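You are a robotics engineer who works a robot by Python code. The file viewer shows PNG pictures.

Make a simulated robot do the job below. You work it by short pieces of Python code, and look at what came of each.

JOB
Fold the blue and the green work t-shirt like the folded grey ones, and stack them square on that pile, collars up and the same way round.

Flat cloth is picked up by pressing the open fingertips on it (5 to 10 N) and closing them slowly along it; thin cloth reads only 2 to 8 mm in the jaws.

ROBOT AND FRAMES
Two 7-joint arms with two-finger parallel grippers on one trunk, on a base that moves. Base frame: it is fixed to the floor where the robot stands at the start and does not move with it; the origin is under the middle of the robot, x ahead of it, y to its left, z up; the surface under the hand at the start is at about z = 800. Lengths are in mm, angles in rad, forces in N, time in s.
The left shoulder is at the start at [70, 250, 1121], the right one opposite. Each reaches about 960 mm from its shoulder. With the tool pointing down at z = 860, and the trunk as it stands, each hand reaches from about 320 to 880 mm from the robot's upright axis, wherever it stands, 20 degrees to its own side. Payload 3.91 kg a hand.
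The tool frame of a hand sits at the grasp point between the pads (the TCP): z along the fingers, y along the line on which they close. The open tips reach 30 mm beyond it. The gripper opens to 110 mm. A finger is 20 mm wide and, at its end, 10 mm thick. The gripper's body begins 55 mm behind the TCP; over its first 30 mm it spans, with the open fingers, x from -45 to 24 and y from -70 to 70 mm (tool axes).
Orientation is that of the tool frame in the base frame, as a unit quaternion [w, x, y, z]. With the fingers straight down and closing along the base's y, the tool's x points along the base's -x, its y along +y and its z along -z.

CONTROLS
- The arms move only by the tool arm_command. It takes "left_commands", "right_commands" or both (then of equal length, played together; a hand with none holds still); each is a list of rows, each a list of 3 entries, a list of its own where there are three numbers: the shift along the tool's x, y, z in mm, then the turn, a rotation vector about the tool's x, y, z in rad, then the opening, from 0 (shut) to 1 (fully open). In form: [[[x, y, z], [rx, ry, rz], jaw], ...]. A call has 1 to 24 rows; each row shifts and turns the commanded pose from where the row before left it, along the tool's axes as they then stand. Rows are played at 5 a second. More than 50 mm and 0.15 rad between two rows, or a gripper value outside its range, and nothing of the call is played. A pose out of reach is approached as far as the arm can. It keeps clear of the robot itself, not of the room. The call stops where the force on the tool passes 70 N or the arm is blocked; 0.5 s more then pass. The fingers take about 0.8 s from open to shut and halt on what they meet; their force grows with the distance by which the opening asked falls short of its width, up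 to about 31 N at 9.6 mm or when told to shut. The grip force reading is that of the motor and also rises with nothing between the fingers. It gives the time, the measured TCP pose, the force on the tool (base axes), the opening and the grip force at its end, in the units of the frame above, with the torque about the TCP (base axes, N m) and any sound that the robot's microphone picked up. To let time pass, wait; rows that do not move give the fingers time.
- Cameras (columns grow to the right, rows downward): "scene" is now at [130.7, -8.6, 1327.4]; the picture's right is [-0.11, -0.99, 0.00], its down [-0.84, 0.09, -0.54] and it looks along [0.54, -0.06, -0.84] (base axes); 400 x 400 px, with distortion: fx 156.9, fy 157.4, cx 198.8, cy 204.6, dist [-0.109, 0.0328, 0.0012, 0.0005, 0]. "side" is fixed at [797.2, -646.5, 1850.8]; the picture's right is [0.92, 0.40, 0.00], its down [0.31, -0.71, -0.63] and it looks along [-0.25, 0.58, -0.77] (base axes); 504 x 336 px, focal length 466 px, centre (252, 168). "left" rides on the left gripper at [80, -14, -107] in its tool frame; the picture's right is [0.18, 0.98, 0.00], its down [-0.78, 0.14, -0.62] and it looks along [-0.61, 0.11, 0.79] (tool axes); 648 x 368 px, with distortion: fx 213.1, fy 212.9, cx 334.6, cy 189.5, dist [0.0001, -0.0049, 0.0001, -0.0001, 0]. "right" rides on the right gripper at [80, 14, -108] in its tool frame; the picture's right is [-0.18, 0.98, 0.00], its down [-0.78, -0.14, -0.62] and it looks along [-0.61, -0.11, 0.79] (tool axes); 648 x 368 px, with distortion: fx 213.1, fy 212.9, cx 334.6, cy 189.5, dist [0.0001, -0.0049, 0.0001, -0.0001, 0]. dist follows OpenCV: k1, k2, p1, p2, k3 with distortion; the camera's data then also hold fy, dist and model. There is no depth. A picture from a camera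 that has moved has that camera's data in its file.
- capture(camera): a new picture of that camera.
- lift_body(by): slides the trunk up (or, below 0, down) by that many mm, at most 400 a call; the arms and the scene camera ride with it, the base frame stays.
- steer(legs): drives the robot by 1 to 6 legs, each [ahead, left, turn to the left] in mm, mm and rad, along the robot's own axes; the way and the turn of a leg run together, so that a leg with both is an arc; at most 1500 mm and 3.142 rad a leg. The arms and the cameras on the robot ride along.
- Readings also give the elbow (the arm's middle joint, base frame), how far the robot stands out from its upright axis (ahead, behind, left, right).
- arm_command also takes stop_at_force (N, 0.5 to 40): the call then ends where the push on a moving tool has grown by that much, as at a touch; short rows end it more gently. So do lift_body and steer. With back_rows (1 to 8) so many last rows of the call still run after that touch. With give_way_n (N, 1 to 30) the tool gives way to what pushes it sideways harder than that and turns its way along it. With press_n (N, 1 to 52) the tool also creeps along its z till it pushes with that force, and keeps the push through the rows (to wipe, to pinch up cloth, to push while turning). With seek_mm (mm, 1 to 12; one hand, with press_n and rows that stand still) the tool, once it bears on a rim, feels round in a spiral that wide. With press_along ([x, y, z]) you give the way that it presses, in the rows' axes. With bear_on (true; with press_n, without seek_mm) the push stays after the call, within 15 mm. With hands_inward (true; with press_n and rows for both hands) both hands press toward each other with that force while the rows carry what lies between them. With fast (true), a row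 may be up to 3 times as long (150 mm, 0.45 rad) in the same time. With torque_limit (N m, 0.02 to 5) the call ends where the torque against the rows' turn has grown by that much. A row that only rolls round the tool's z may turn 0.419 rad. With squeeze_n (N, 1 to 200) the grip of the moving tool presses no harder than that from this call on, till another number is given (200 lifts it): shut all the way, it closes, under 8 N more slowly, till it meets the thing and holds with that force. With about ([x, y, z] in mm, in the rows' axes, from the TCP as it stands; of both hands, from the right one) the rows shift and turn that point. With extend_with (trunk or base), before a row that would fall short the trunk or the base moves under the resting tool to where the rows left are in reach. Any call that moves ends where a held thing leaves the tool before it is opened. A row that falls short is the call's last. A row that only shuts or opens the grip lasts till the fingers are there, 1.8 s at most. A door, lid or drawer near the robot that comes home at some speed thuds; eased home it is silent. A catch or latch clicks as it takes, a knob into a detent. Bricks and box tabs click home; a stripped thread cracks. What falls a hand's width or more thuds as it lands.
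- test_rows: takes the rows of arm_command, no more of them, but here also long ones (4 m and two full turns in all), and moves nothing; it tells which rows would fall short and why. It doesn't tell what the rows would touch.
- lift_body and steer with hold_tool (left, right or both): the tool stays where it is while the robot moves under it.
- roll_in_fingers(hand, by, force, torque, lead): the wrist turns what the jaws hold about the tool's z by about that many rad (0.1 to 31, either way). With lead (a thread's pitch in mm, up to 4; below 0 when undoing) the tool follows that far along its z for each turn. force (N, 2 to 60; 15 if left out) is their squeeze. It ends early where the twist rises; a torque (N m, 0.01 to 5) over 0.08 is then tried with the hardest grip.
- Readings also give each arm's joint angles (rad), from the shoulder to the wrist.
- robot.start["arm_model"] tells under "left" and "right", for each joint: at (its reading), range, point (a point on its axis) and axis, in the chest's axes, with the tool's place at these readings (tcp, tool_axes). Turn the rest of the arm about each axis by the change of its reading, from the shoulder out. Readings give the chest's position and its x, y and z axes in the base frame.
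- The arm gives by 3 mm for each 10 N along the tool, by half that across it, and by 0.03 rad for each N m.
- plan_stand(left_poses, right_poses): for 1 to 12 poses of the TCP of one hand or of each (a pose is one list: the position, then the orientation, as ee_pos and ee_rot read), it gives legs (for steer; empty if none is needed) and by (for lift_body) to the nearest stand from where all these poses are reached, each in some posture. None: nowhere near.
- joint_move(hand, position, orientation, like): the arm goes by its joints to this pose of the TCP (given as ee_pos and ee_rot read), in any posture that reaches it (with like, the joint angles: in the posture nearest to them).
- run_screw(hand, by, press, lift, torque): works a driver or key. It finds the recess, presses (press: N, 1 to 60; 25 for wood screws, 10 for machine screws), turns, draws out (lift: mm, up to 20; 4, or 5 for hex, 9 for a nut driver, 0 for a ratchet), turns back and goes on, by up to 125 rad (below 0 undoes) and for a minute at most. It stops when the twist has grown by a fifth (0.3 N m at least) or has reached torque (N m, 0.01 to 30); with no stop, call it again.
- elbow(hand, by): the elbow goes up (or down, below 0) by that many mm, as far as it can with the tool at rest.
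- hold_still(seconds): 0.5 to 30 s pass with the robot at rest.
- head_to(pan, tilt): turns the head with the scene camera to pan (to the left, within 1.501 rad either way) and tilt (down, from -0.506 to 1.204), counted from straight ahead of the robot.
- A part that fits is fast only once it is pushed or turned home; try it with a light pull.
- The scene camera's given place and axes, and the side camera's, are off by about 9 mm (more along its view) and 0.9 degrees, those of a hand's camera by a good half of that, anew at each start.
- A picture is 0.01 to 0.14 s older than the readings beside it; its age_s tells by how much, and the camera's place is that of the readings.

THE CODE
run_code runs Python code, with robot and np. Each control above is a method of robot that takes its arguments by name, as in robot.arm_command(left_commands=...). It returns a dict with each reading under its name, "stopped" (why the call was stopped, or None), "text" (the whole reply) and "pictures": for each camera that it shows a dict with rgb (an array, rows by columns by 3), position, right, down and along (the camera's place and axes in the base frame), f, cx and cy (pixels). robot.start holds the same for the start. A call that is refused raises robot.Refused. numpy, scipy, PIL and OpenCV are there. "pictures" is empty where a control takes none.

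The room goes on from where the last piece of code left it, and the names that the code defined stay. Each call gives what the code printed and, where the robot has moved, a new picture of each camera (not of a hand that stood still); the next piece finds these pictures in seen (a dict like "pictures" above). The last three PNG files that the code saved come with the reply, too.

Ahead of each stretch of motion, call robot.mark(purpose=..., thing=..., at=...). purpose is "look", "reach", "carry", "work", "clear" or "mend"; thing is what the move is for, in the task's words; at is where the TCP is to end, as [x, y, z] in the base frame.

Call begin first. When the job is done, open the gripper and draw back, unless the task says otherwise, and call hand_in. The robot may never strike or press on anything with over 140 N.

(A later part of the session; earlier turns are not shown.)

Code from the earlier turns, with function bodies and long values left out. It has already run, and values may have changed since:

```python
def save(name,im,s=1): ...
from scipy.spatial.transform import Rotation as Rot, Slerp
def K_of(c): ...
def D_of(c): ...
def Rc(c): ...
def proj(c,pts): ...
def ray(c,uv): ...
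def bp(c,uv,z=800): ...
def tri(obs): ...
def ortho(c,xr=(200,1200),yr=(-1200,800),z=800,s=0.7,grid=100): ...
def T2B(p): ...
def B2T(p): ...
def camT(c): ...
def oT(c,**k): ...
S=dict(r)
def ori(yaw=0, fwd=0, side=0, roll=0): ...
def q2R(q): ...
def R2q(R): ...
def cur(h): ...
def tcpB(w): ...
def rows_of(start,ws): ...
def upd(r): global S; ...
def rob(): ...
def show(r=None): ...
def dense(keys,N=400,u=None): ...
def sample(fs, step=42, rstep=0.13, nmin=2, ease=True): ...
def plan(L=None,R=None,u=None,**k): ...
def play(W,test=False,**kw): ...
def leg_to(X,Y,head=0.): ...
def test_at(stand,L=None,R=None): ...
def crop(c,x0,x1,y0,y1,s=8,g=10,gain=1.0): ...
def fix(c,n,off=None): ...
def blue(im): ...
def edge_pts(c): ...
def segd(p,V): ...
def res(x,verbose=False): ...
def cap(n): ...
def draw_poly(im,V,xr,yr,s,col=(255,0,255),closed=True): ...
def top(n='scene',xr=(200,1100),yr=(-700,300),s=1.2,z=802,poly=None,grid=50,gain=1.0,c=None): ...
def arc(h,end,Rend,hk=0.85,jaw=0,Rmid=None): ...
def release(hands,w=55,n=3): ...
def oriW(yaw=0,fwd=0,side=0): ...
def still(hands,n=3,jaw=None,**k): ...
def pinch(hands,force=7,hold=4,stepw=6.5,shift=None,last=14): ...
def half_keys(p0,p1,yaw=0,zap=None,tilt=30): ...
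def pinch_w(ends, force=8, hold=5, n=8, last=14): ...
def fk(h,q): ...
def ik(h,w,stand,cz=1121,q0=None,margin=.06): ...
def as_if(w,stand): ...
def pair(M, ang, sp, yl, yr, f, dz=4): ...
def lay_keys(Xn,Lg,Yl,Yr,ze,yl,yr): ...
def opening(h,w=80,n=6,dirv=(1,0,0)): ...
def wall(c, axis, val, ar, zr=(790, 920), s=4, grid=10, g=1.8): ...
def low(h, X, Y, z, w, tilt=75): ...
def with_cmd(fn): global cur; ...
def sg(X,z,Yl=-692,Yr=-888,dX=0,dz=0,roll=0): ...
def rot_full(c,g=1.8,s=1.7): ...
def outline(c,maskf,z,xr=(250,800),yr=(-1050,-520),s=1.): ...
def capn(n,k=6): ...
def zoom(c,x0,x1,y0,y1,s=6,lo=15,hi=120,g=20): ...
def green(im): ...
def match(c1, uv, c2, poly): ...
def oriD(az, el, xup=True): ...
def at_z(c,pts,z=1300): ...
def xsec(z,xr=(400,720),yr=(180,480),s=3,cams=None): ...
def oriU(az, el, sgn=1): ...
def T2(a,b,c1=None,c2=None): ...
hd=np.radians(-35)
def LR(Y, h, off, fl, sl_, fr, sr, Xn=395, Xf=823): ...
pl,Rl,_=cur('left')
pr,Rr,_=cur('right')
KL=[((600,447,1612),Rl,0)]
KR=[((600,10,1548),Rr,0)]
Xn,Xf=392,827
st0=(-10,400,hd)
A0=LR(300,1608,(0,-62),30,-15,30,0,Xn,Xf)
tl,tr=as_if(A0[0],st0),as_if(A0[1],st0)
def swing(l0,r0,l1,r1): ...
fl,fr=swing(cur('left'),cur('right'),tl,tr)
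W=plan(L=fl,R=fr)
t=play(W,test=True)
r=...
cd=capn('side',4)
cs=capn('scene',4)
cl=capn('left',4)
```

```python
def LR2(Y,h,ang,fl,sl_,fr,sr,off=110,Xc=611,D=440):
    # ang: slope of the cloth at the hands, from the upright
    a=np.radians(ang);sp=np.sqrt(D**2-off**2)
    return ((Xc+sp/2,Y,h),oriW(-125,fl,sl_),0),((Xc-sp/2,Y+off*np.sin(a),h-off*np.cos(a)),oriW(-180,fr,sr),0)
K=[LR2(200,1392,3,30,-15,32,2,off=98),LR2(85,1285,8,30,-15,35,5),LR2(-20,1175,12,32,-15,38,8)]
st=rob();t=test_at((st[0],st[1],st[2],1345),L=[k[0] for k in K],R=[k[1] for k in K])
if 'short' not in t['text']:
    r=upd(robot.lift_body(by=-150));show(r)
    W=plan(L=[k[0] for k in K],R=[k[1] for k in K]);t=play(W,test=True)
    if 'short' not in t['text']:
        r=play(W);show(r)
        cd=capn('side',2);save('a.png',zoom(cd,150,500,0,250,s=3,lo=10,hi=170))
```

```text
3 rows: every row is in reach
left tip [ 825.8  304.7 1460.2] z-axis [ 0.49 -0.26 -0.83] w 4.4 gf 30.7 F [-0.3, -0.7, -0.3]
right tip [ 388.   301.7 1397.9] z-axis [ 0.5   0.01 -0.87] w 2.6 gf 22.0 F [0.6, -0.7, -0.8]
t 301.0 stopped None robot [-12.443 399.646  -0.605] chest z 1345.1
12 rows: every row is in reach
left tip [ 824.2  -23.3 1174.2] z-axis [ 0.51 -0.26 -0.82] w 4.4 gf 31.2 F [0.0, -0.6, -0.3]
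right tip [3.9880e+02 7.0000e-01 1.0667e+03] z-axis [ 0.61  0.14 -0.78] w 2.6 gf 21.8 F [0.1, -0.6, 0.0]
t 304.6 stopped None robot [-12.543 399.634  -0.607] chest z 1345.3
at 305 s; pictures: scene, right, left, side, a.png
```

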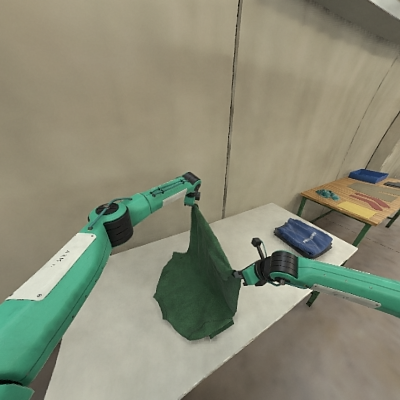

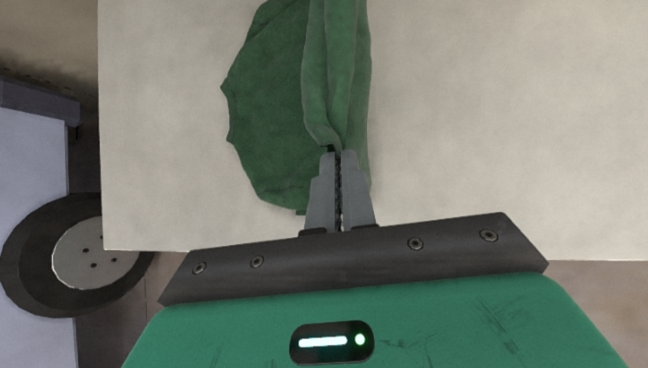

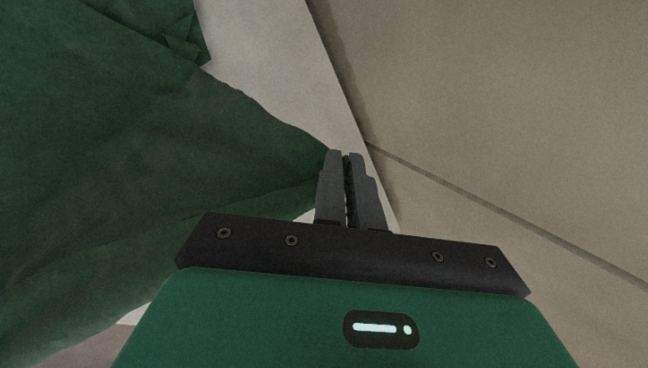

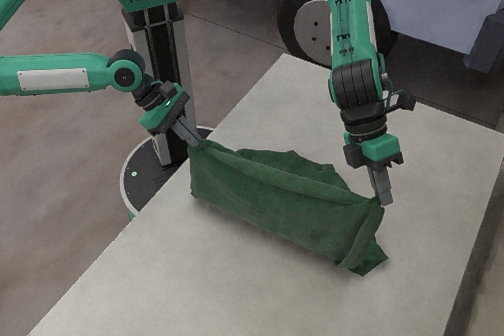

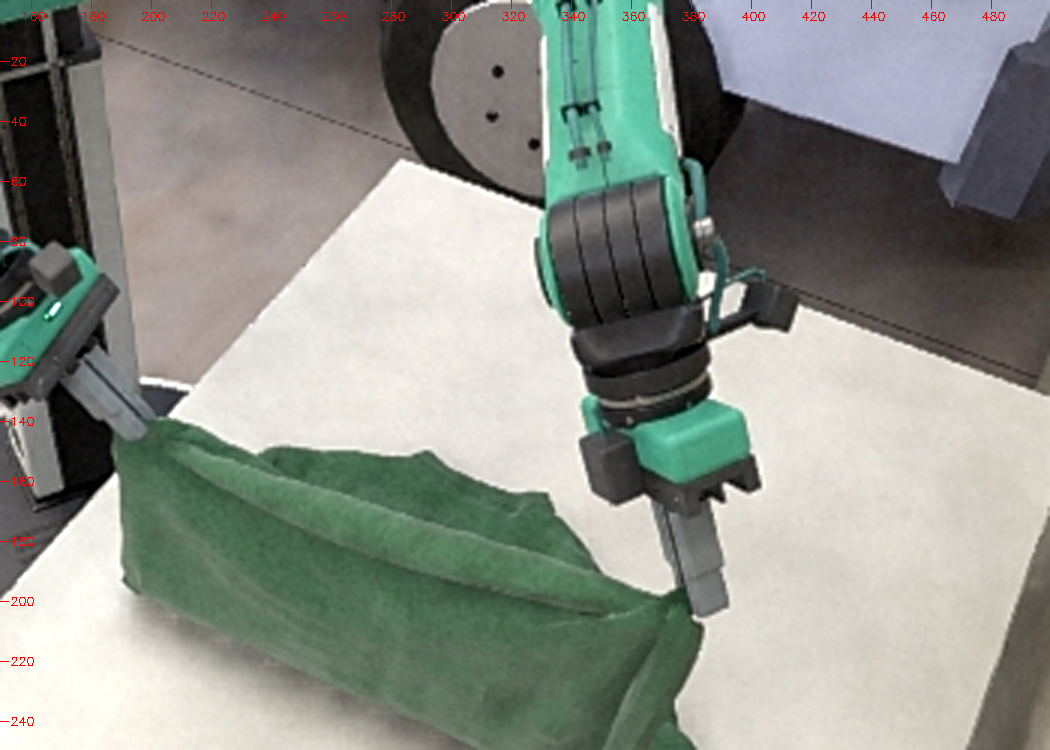

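```python
cs=capn('scene',4);cr=capn('right',3);cl=capn('left',3);cd=capn('side',3)
save('a.png',np.hstack([top(c=c,xr=(260,980),yr=(-100,400),s=1.3,z=806,gain=1.7) for c in (cs,cr)]))
save('b.png',zoom(cl,60,260,0,130,s=6,lo=3,hi=70))
save('c.png',np.hstack([zoom(cs,140,260,230,350,s=6,lo=10,hi=110),zoom(cd,310,410,170,290,s=6,lo=10,hi=110)]))
```

```text
at 305 s; pictures: a.png, b.png, c.png
```

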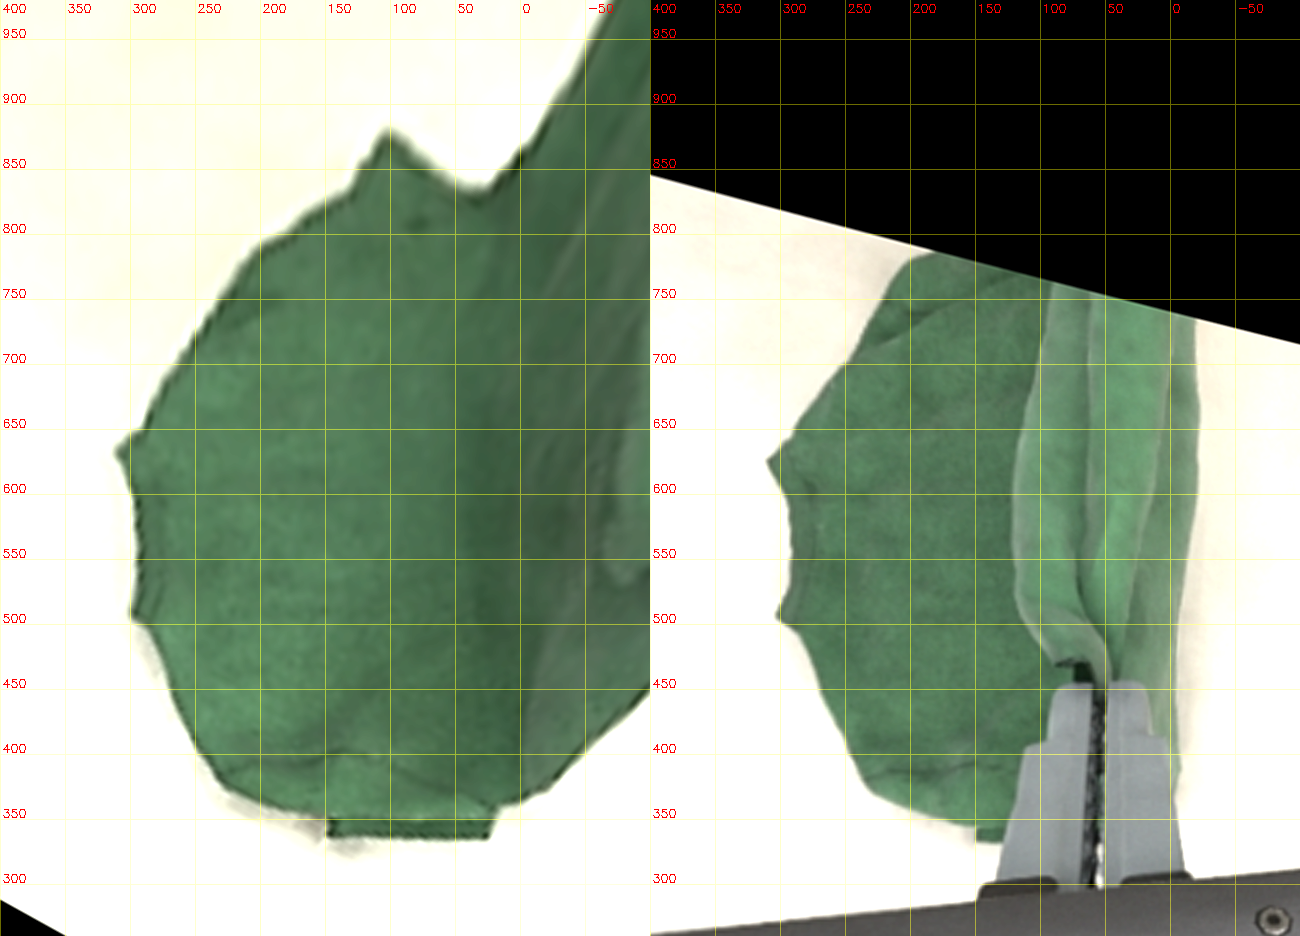

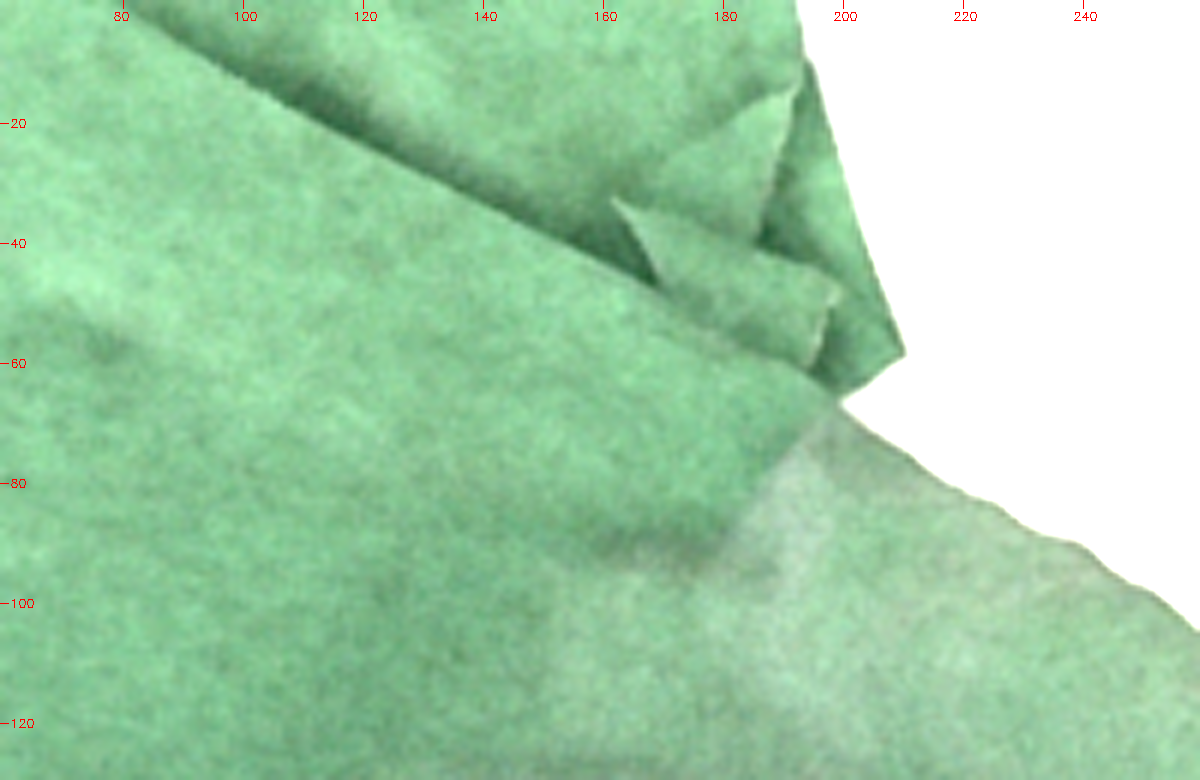

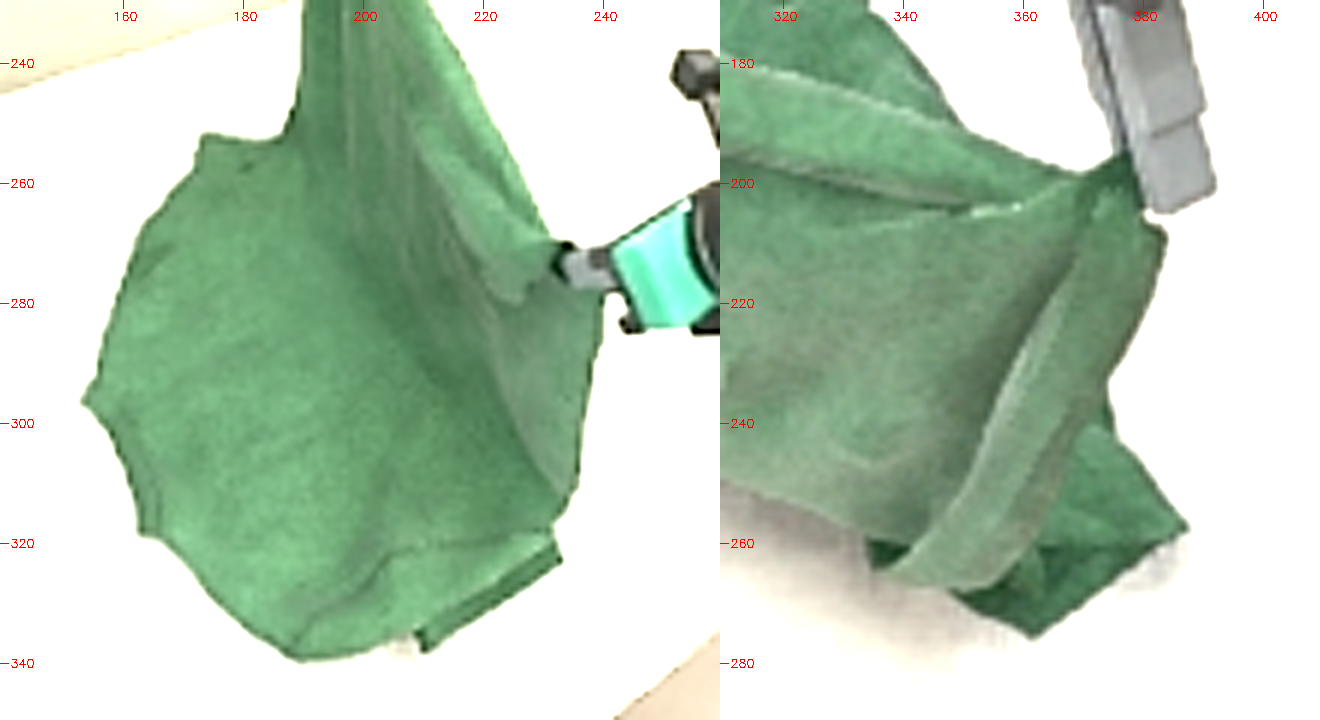

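```python
K=[LR2(-130,1065,18,32,-12,42,12),LR2(-240,950,35,30,-8,46,17),LR2(-315,865,65,28,-3,48,21),LR2(-345,826,90,26,0,48,24)]
for st in ((20,50,hd,1250),(10,30,hd,1230),(30,60,hd,1220)):
    print(st);t=test_at(st,L=[cur('left')]+[k[0] for k in K],R=[cur('right')]+[k[1] for k in K])
    for h,w in(('right',cur('right')),('left',K[-1][0])):
        wr=np.array(w[0])-220*w[1][:,2];sh=np.array([st[0],st[1],st[3]])+Rot.from_euler('z',st[2]).apply([70,250 if h=='left' else -250,0])
        print(h,np.round(Rot.from_euler('z',-st[2]).apply(wr-[st[0],st[1],st[3]])),round(np.linalg.norm(wr-sh)))
def lowest(w):
    p,R_,j=w;pts=[np.array(p)+R_@[x,y,z] for x in(-45,24) for y in(-70,70) for z in(-85,-115)]
    return round(min(q[2] for q in pts))
print(lowest(K[-1][0]),lowest(K[-1][1]))
```

```text
(20, 50, np.float64(-0.6108652381980153), 1250)
5 rows: left hand would fall short: row 5 (row 5: the arm is stretched; short by 16.0 mm and 0.017 rad; the last pose is in reach with the trunk moved by -50.0 mm; with extend_with the robot looks for a place from which the rows are in reach)
right [246.  74. -12.] 369
left [ 806.   82. -226.] 788
(10, 30, np.float64(-0.6108652381980153), 1230)
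5 rows: every row is in reach
right [243.  97.   8.] 387
left [ 803.  104. -206.] 775
(30, 60, np.float64(-0.6108652381980153), 1220)
5 rows: left hand would fall short: row 5 (row 5: the arm is stretched; short by 8.0 mm and 0.017 rad; the last pose is in reach with the trunk moved by -50.0 mm; with extend_with the robot looks for a place from which the rows are in reach)
right [244.  60.  18.] 356
left [ 804.   68. -196.] 781
866 825
at 305 s; pictures: scene, side
```

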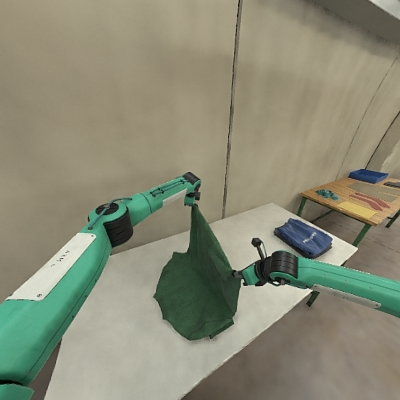

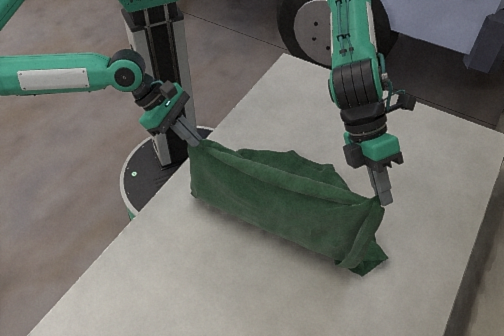

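```python
st=(10,5,hd,1205)
t=test_at(st,L=[cur('left')]+[k[0] for k in K],R=[cur('right')]+[k[1] for k in K])
if 'short' not in t['text']:
    r=upd(robot.steer(legs=[leg_to(*st[:3])],hold_tool='both'));show(r)
    if not r['stopped']:
        r=upd(robot.lift_body(by=float(st[3]-S['chest position'][2]),hold_tool='both'));show(r)
        print([k for k in S if 'elbow' in k],[np.round(B2T(S[k])) for k in S if 'elbow' in k])
        W=plan(L=[k[0] for k in K],R=[k[1] for k in K]);t=play(W,test=True)
        if 'short' not in t['text'] and not r['stopped']:
            r=play(W);show(r)
            print([np.round(B2T(S[k])) for k in S if 'elbow' in k])
```

```text
5 rows: every row is in reach
left tip [ 821.7  -17.  1174.7] z-axis [ 0.51 -0.26 -0.82] w 4.4 gf 30.4 F [0.0, -0.5, -0.3]
right tip [ 396.4    5.5 1066.9] z-axis [ 0.61  0.14 -0.78] w 2.6 gf 21.6 F [0.3, -0.7, -0.2]
t 313.6 stopped None robot [ 6.552  3.461 -0.609] chest z 1344.4
left tip [ 822.1  -16.6 1175.5] z-axis [ 0.51 -0.26 -0.82] w 4.4 gf 30.8 F [0.1, -0.8, -0.2]
right tip [ 396.8    5.7 1067.4] z-axis [ 0.61  0.14 -0.78] w 2.6 gf 22.1 F [0.3, -0.5, -0.3]
t 316.3 stopped None robot [ 6.54   3.56  -0.609] chest z 1204.7
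['left_elbow', 'right_elbow'] [array([ 556.,  363., 1254.]), array([ 285., -362., 1089.])]
13 rows: every row is in reach
left tip [ 822.3 -346.7  825.8] z-axis [ 0.44 -0.   -0.9 ] w 4.4 gf 31.2 F [0.1, 0.2, -0.2]
right tip [ 395.2 -236.3  824.8] z-axis [ 0.68  0.41 -0.61] w 2.6 gf 21.5 F [0.2, -0.5, 0.3]
t 320.1 stopped None robot [ 6.54   3.56  -0.609] chest z 1205.4
[array([ 538.,  -36., 1120.]), array([ -12., -586., 1019.])]
at 320 s; pictures: scene, right, left, side
```

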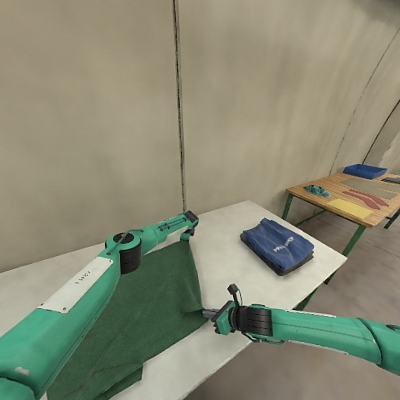

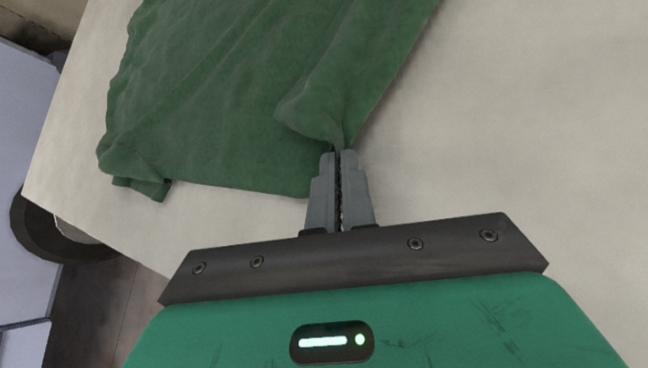

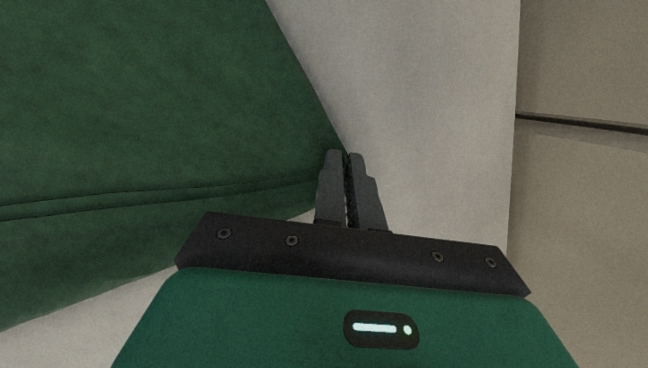

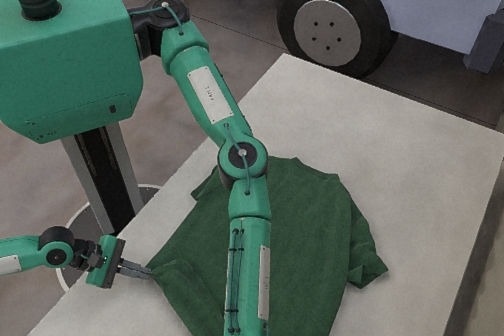

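```python
cs=capn('scene',4);cr=capn('right',4);cl=capn('left',3);cd=capn('side',4)
save('a.png',np.hstack([top(c=c,xr=(280,950),yr=(-420,330),s=1.1,z=808,gain=1.9) for c in (cs,cd)]))
save('b.png',zoom(cr,230,450,0,230,s=5,lo=10,hi=110))
save('c.png',np.hstack([zoom(cs,150,250,230,350,s=7,lo=10,hi=100),zoom(cd,120,240,216,336,s=7,lo=10,hi=100)]))
```

```text
at 320 s; pictures: a.png, b.png, c.png
```

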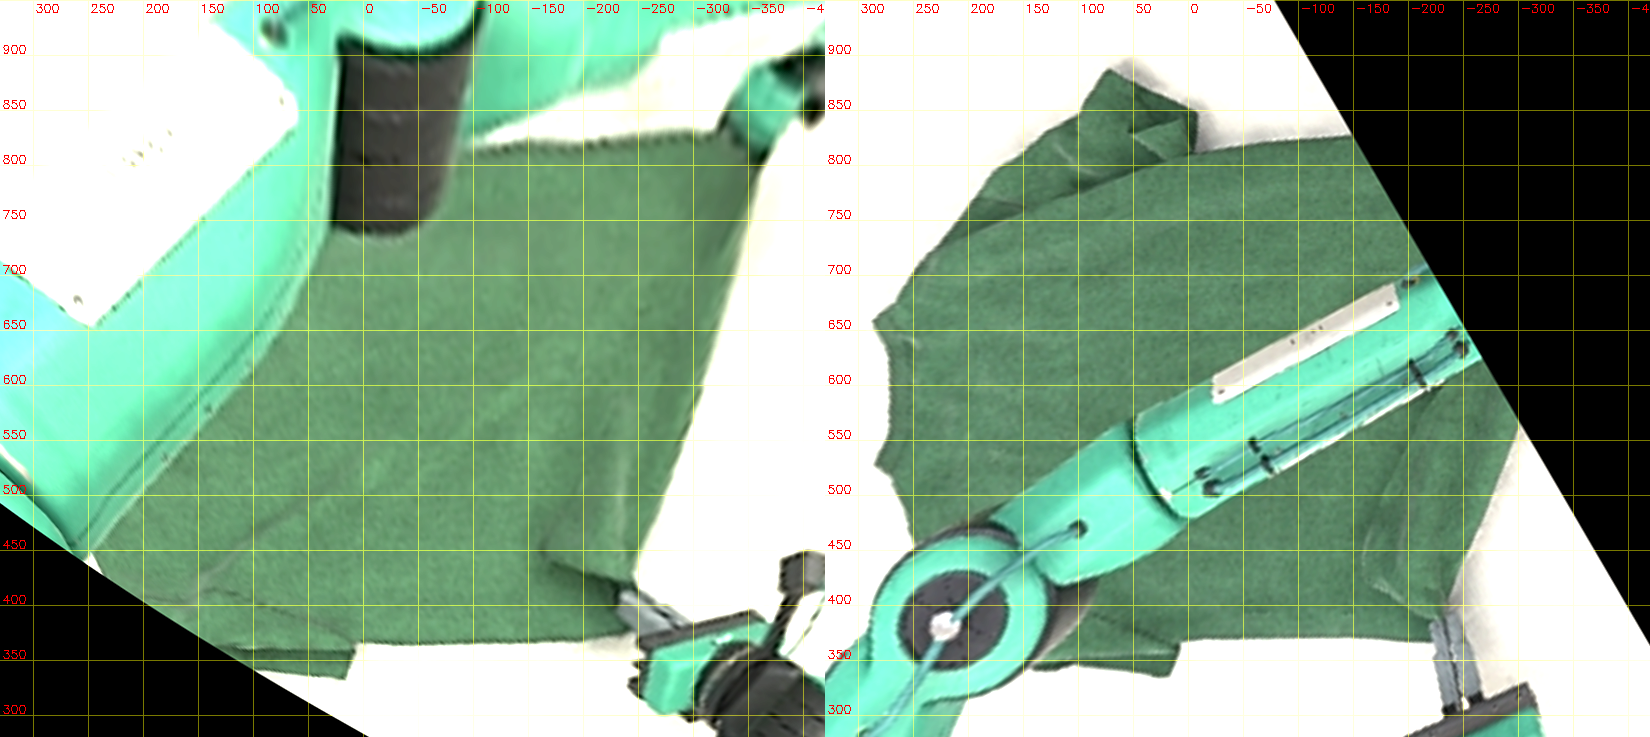

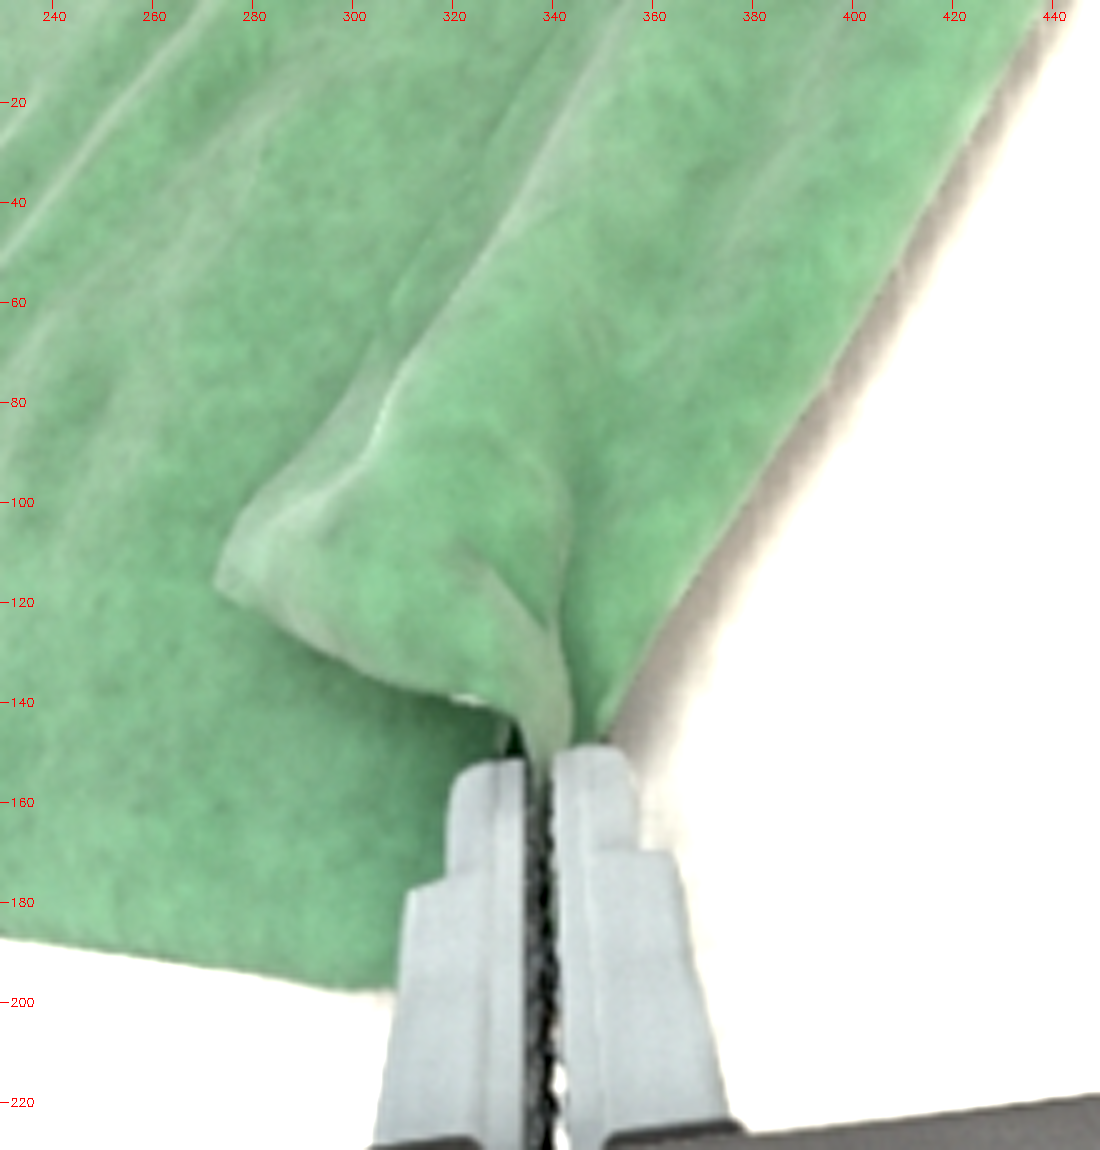

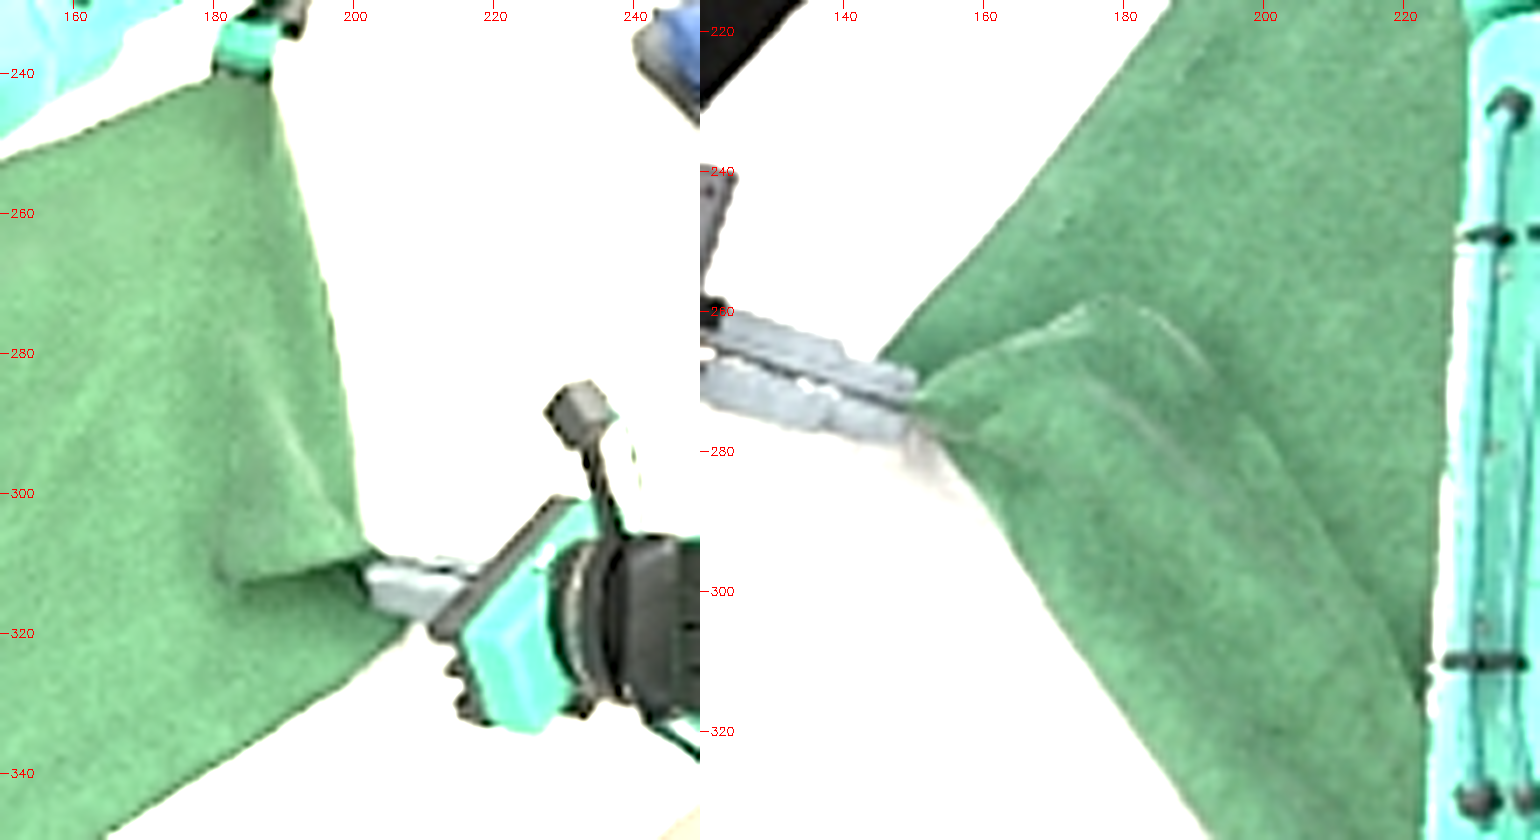

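```python
p,Rr,_=cur('right')
Rp=oriW(-100,35,0);sl=Slerp([0,1],Rot.from_matrix([Rr,Rp]))
robot.mark(purpose='reach',thing='green t-shirt, folded hem corner',at=tcpB(((420,-170,815),Rp,40)))
W={'right':[(p+[0,0,-4],Rr,12),(p+[0,0,-5],Rr,26),(p+[0,0,-4]-6*Rr[:,2],Rr,28)]}
r=play(W)
K=[(p-42*Rr[:,2],sl(.15).as_matrix(),30),((372,-185,872),Rp,42)]
W=plan(R=K);t=play(W,test=True)
if 'short' not in t['text']:
    r=play(W);show(r)
    cs=capn('scene',4);cr=capn('right',4);cd=capn('side',4)
    save('a.png',np.hstack([top(c=c,xr=(340,560),yr=(-300,-80),s=2.6,z=812,grid=20,gain=1.9) for c in (cr,cs,cd)]))
    save('b.png',zoom(cr,230,520,20,240,s=4,lo=10,hi=110))
    save('c.png',np.hstack([zoom(cs,150,250,230,350,s=7,lo=10,hi=100),zoom(cd,120,240,216,336,s=7,lo=10,hi=100)]))
```

```text
12 rows: every row is in reach
left tip [ 823.5 -346.3  825.3] z-axis [ 0.44 -0.   -0.9 ] w 4.4 gf 30.8 F [0.2, 0.1, -0.1]
right tip [ 372.5 -184.3  872.2] z-axis [ 0.58 -0.   -0.82] w 41.5 gf 0.0 F [-0.2, -0.4, 0.0]
t 324.4 stopped None robot [ 6.54   3.56  -0.609] chest z 1203.9
at 324 s; pictures: scene, right, side, a.png, b.png, c.png
```

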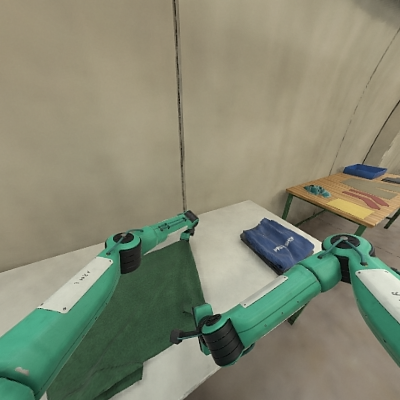

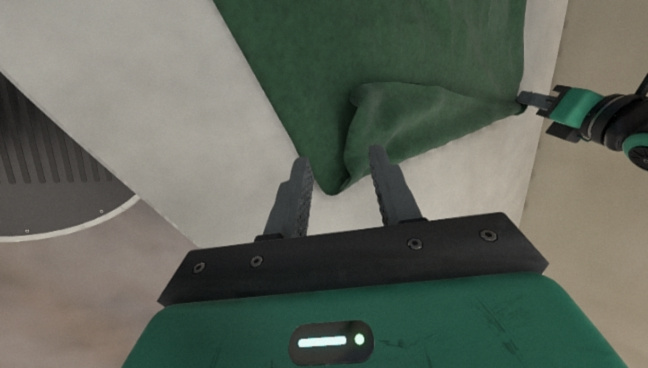

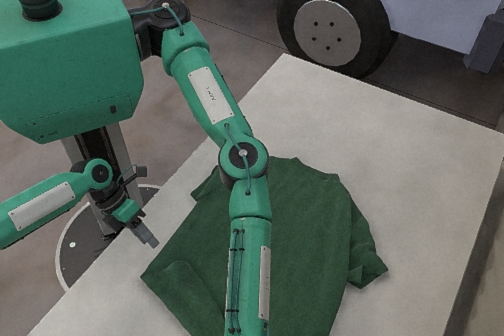

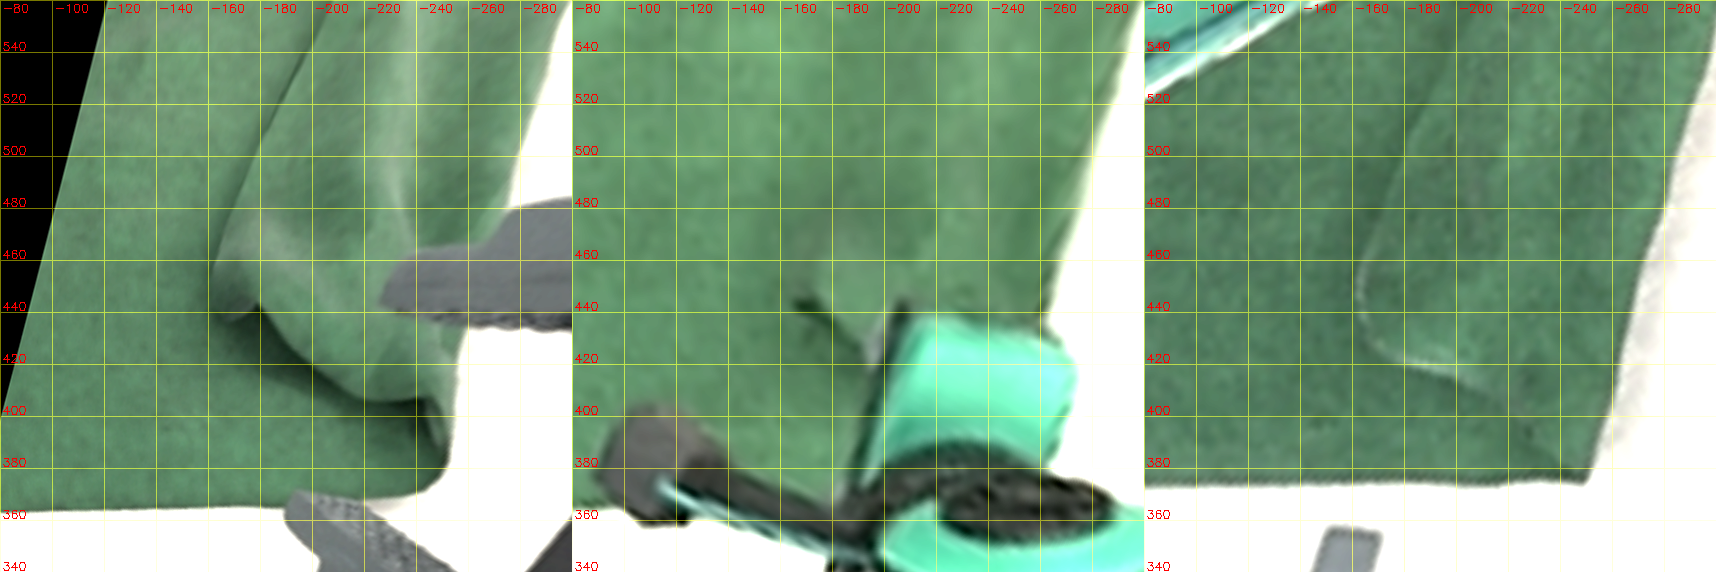

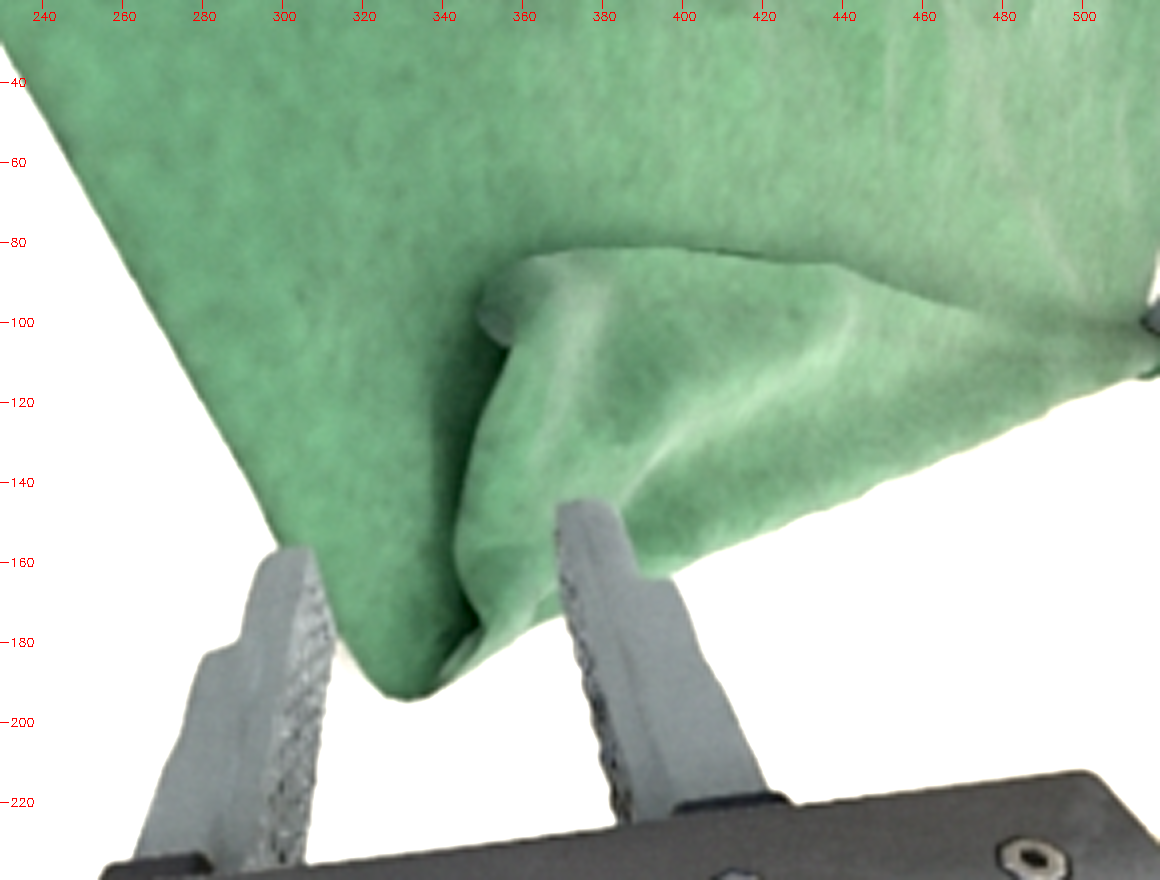

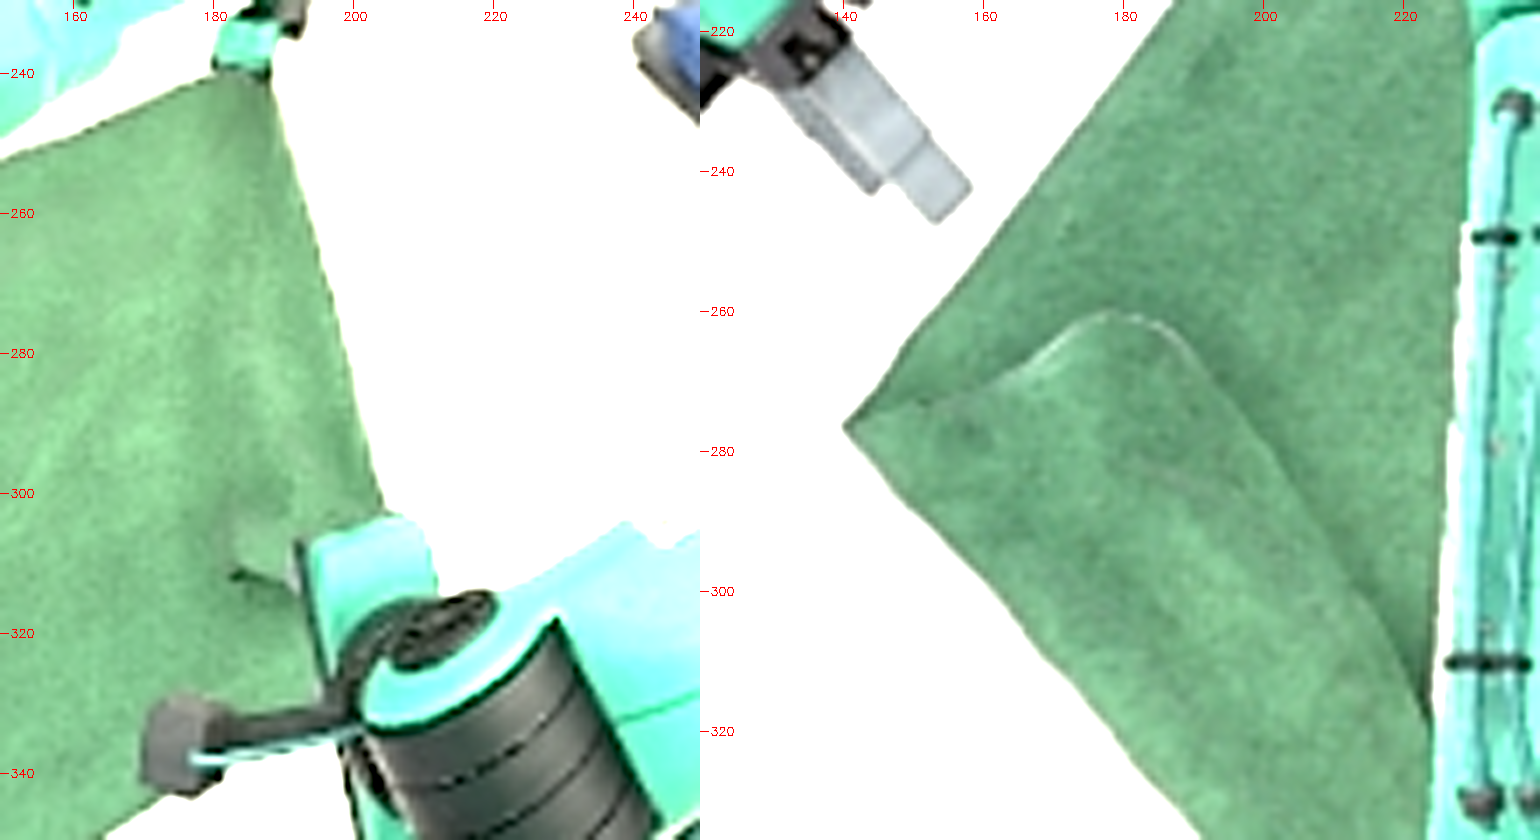

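```python
edge=[(362,84),(350,95),(357,106),(350,122),(345,140),(343,155),(346,168),(351,176)]
for uv in [(179,260.5),(174,262),(170,265),(166,268),(160,271),(152,273)]:
    print(uv,match(cd,uv,cr,edge))
print(tri([(camT(cd),(140.5,276.5)),(camT(cr),(330,194))]))
print(np.round(bp(camT(cr),(260,87),803)),np.round(bp(camT(cd),(160,247),803)))
```

```text
(179, 260.5) (array([ 435., -170.,  821.]), array([354., 102.]), 0.0)
(174, 262) (array([ 428., -180.,  822.]), array([353., 116.]), 0.2)
(170, 265) (array([ 422., -190.,  818.]), array([348., 128.]), 0.2)
(166, 268) (array([ 417., -200.,  814.]), array([346., 138.]), 0.2)
(160, 271) (array([ 409., -214.,  813.]), array([343., 153.]), 0.0)
(152, 273) (array([ 401., -231.,  825.]), array([350., 174.]), 0.0)
(array([ 375.952031  , -248.02215513,  810.41804369]), [0.2, 0.2])
[ 366. -125.  803.] [ 364. -157.  803.]
at 324 s; pictures: none, as the robot has not moved
```

```python
def scoop(az,tilt,sgn=1):
    a,e=np.radians(az),np.radians(tilt)
    z=np.array([np.sin(e)*np.cos(a),np.sin(e)*np.sin(a),-np.cos(e)]);y=sgn*np.array([np.cos(e)*np.cos(a),np.cos(e)*np.sin(a),np.sin(e)])
    return np.c_[np.cross(y,z),y,z]
Rs=scoop(-28,35);n=np.array([np.cos(np.radians(-28)),np.sin(np.radians(-28)),0]);E=np.array([425,-184,0.])
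def PP(d,z,w,E=E,n=n,Rs=Rs): return (E+d*n+[0,0,z]+Rs[:,1]*w/2,Rs,w)
W=plan(R=[PP(-34,828,44),PP(-20,812.5,44)]);t=play(W,test=True)
if 'short' not in t['text']:
    r=play(W)
    r=play({'right':[PP(-8,811.5,44),PP(4,811,44),PP(14,811,44),PP(14,811,44)]});show(r)
    cr=capn('right',3);cd=capn('side',3)
    save('b.png',zoom(cr,230,520,20,240,s=4,lo=10,hi=110))
    save('c.png',zoom(cd,120,240,216,336,s=7,lo=10,hi=130))
```

```text
5 rows: every row is in reach
left tip [ 823.3 -346.3  825.2] z-axis [ 0.44 -0.   -0.9 ] w 4.4 gf 31.0 F [0.1, -0.3, -0.2]
right tip [ 453.3 -198.6  824. ] z-axis [ 0.51 -0.26 -0.82] w 44.5 gf 0.0 F [0.0, -0.5, -0.1]
t 326.8 stopped None robot [ 6.54   3.56  -0.609] chest z 1204.0
at 327 s; pictures: scene, right, side, b.png, c.png
```

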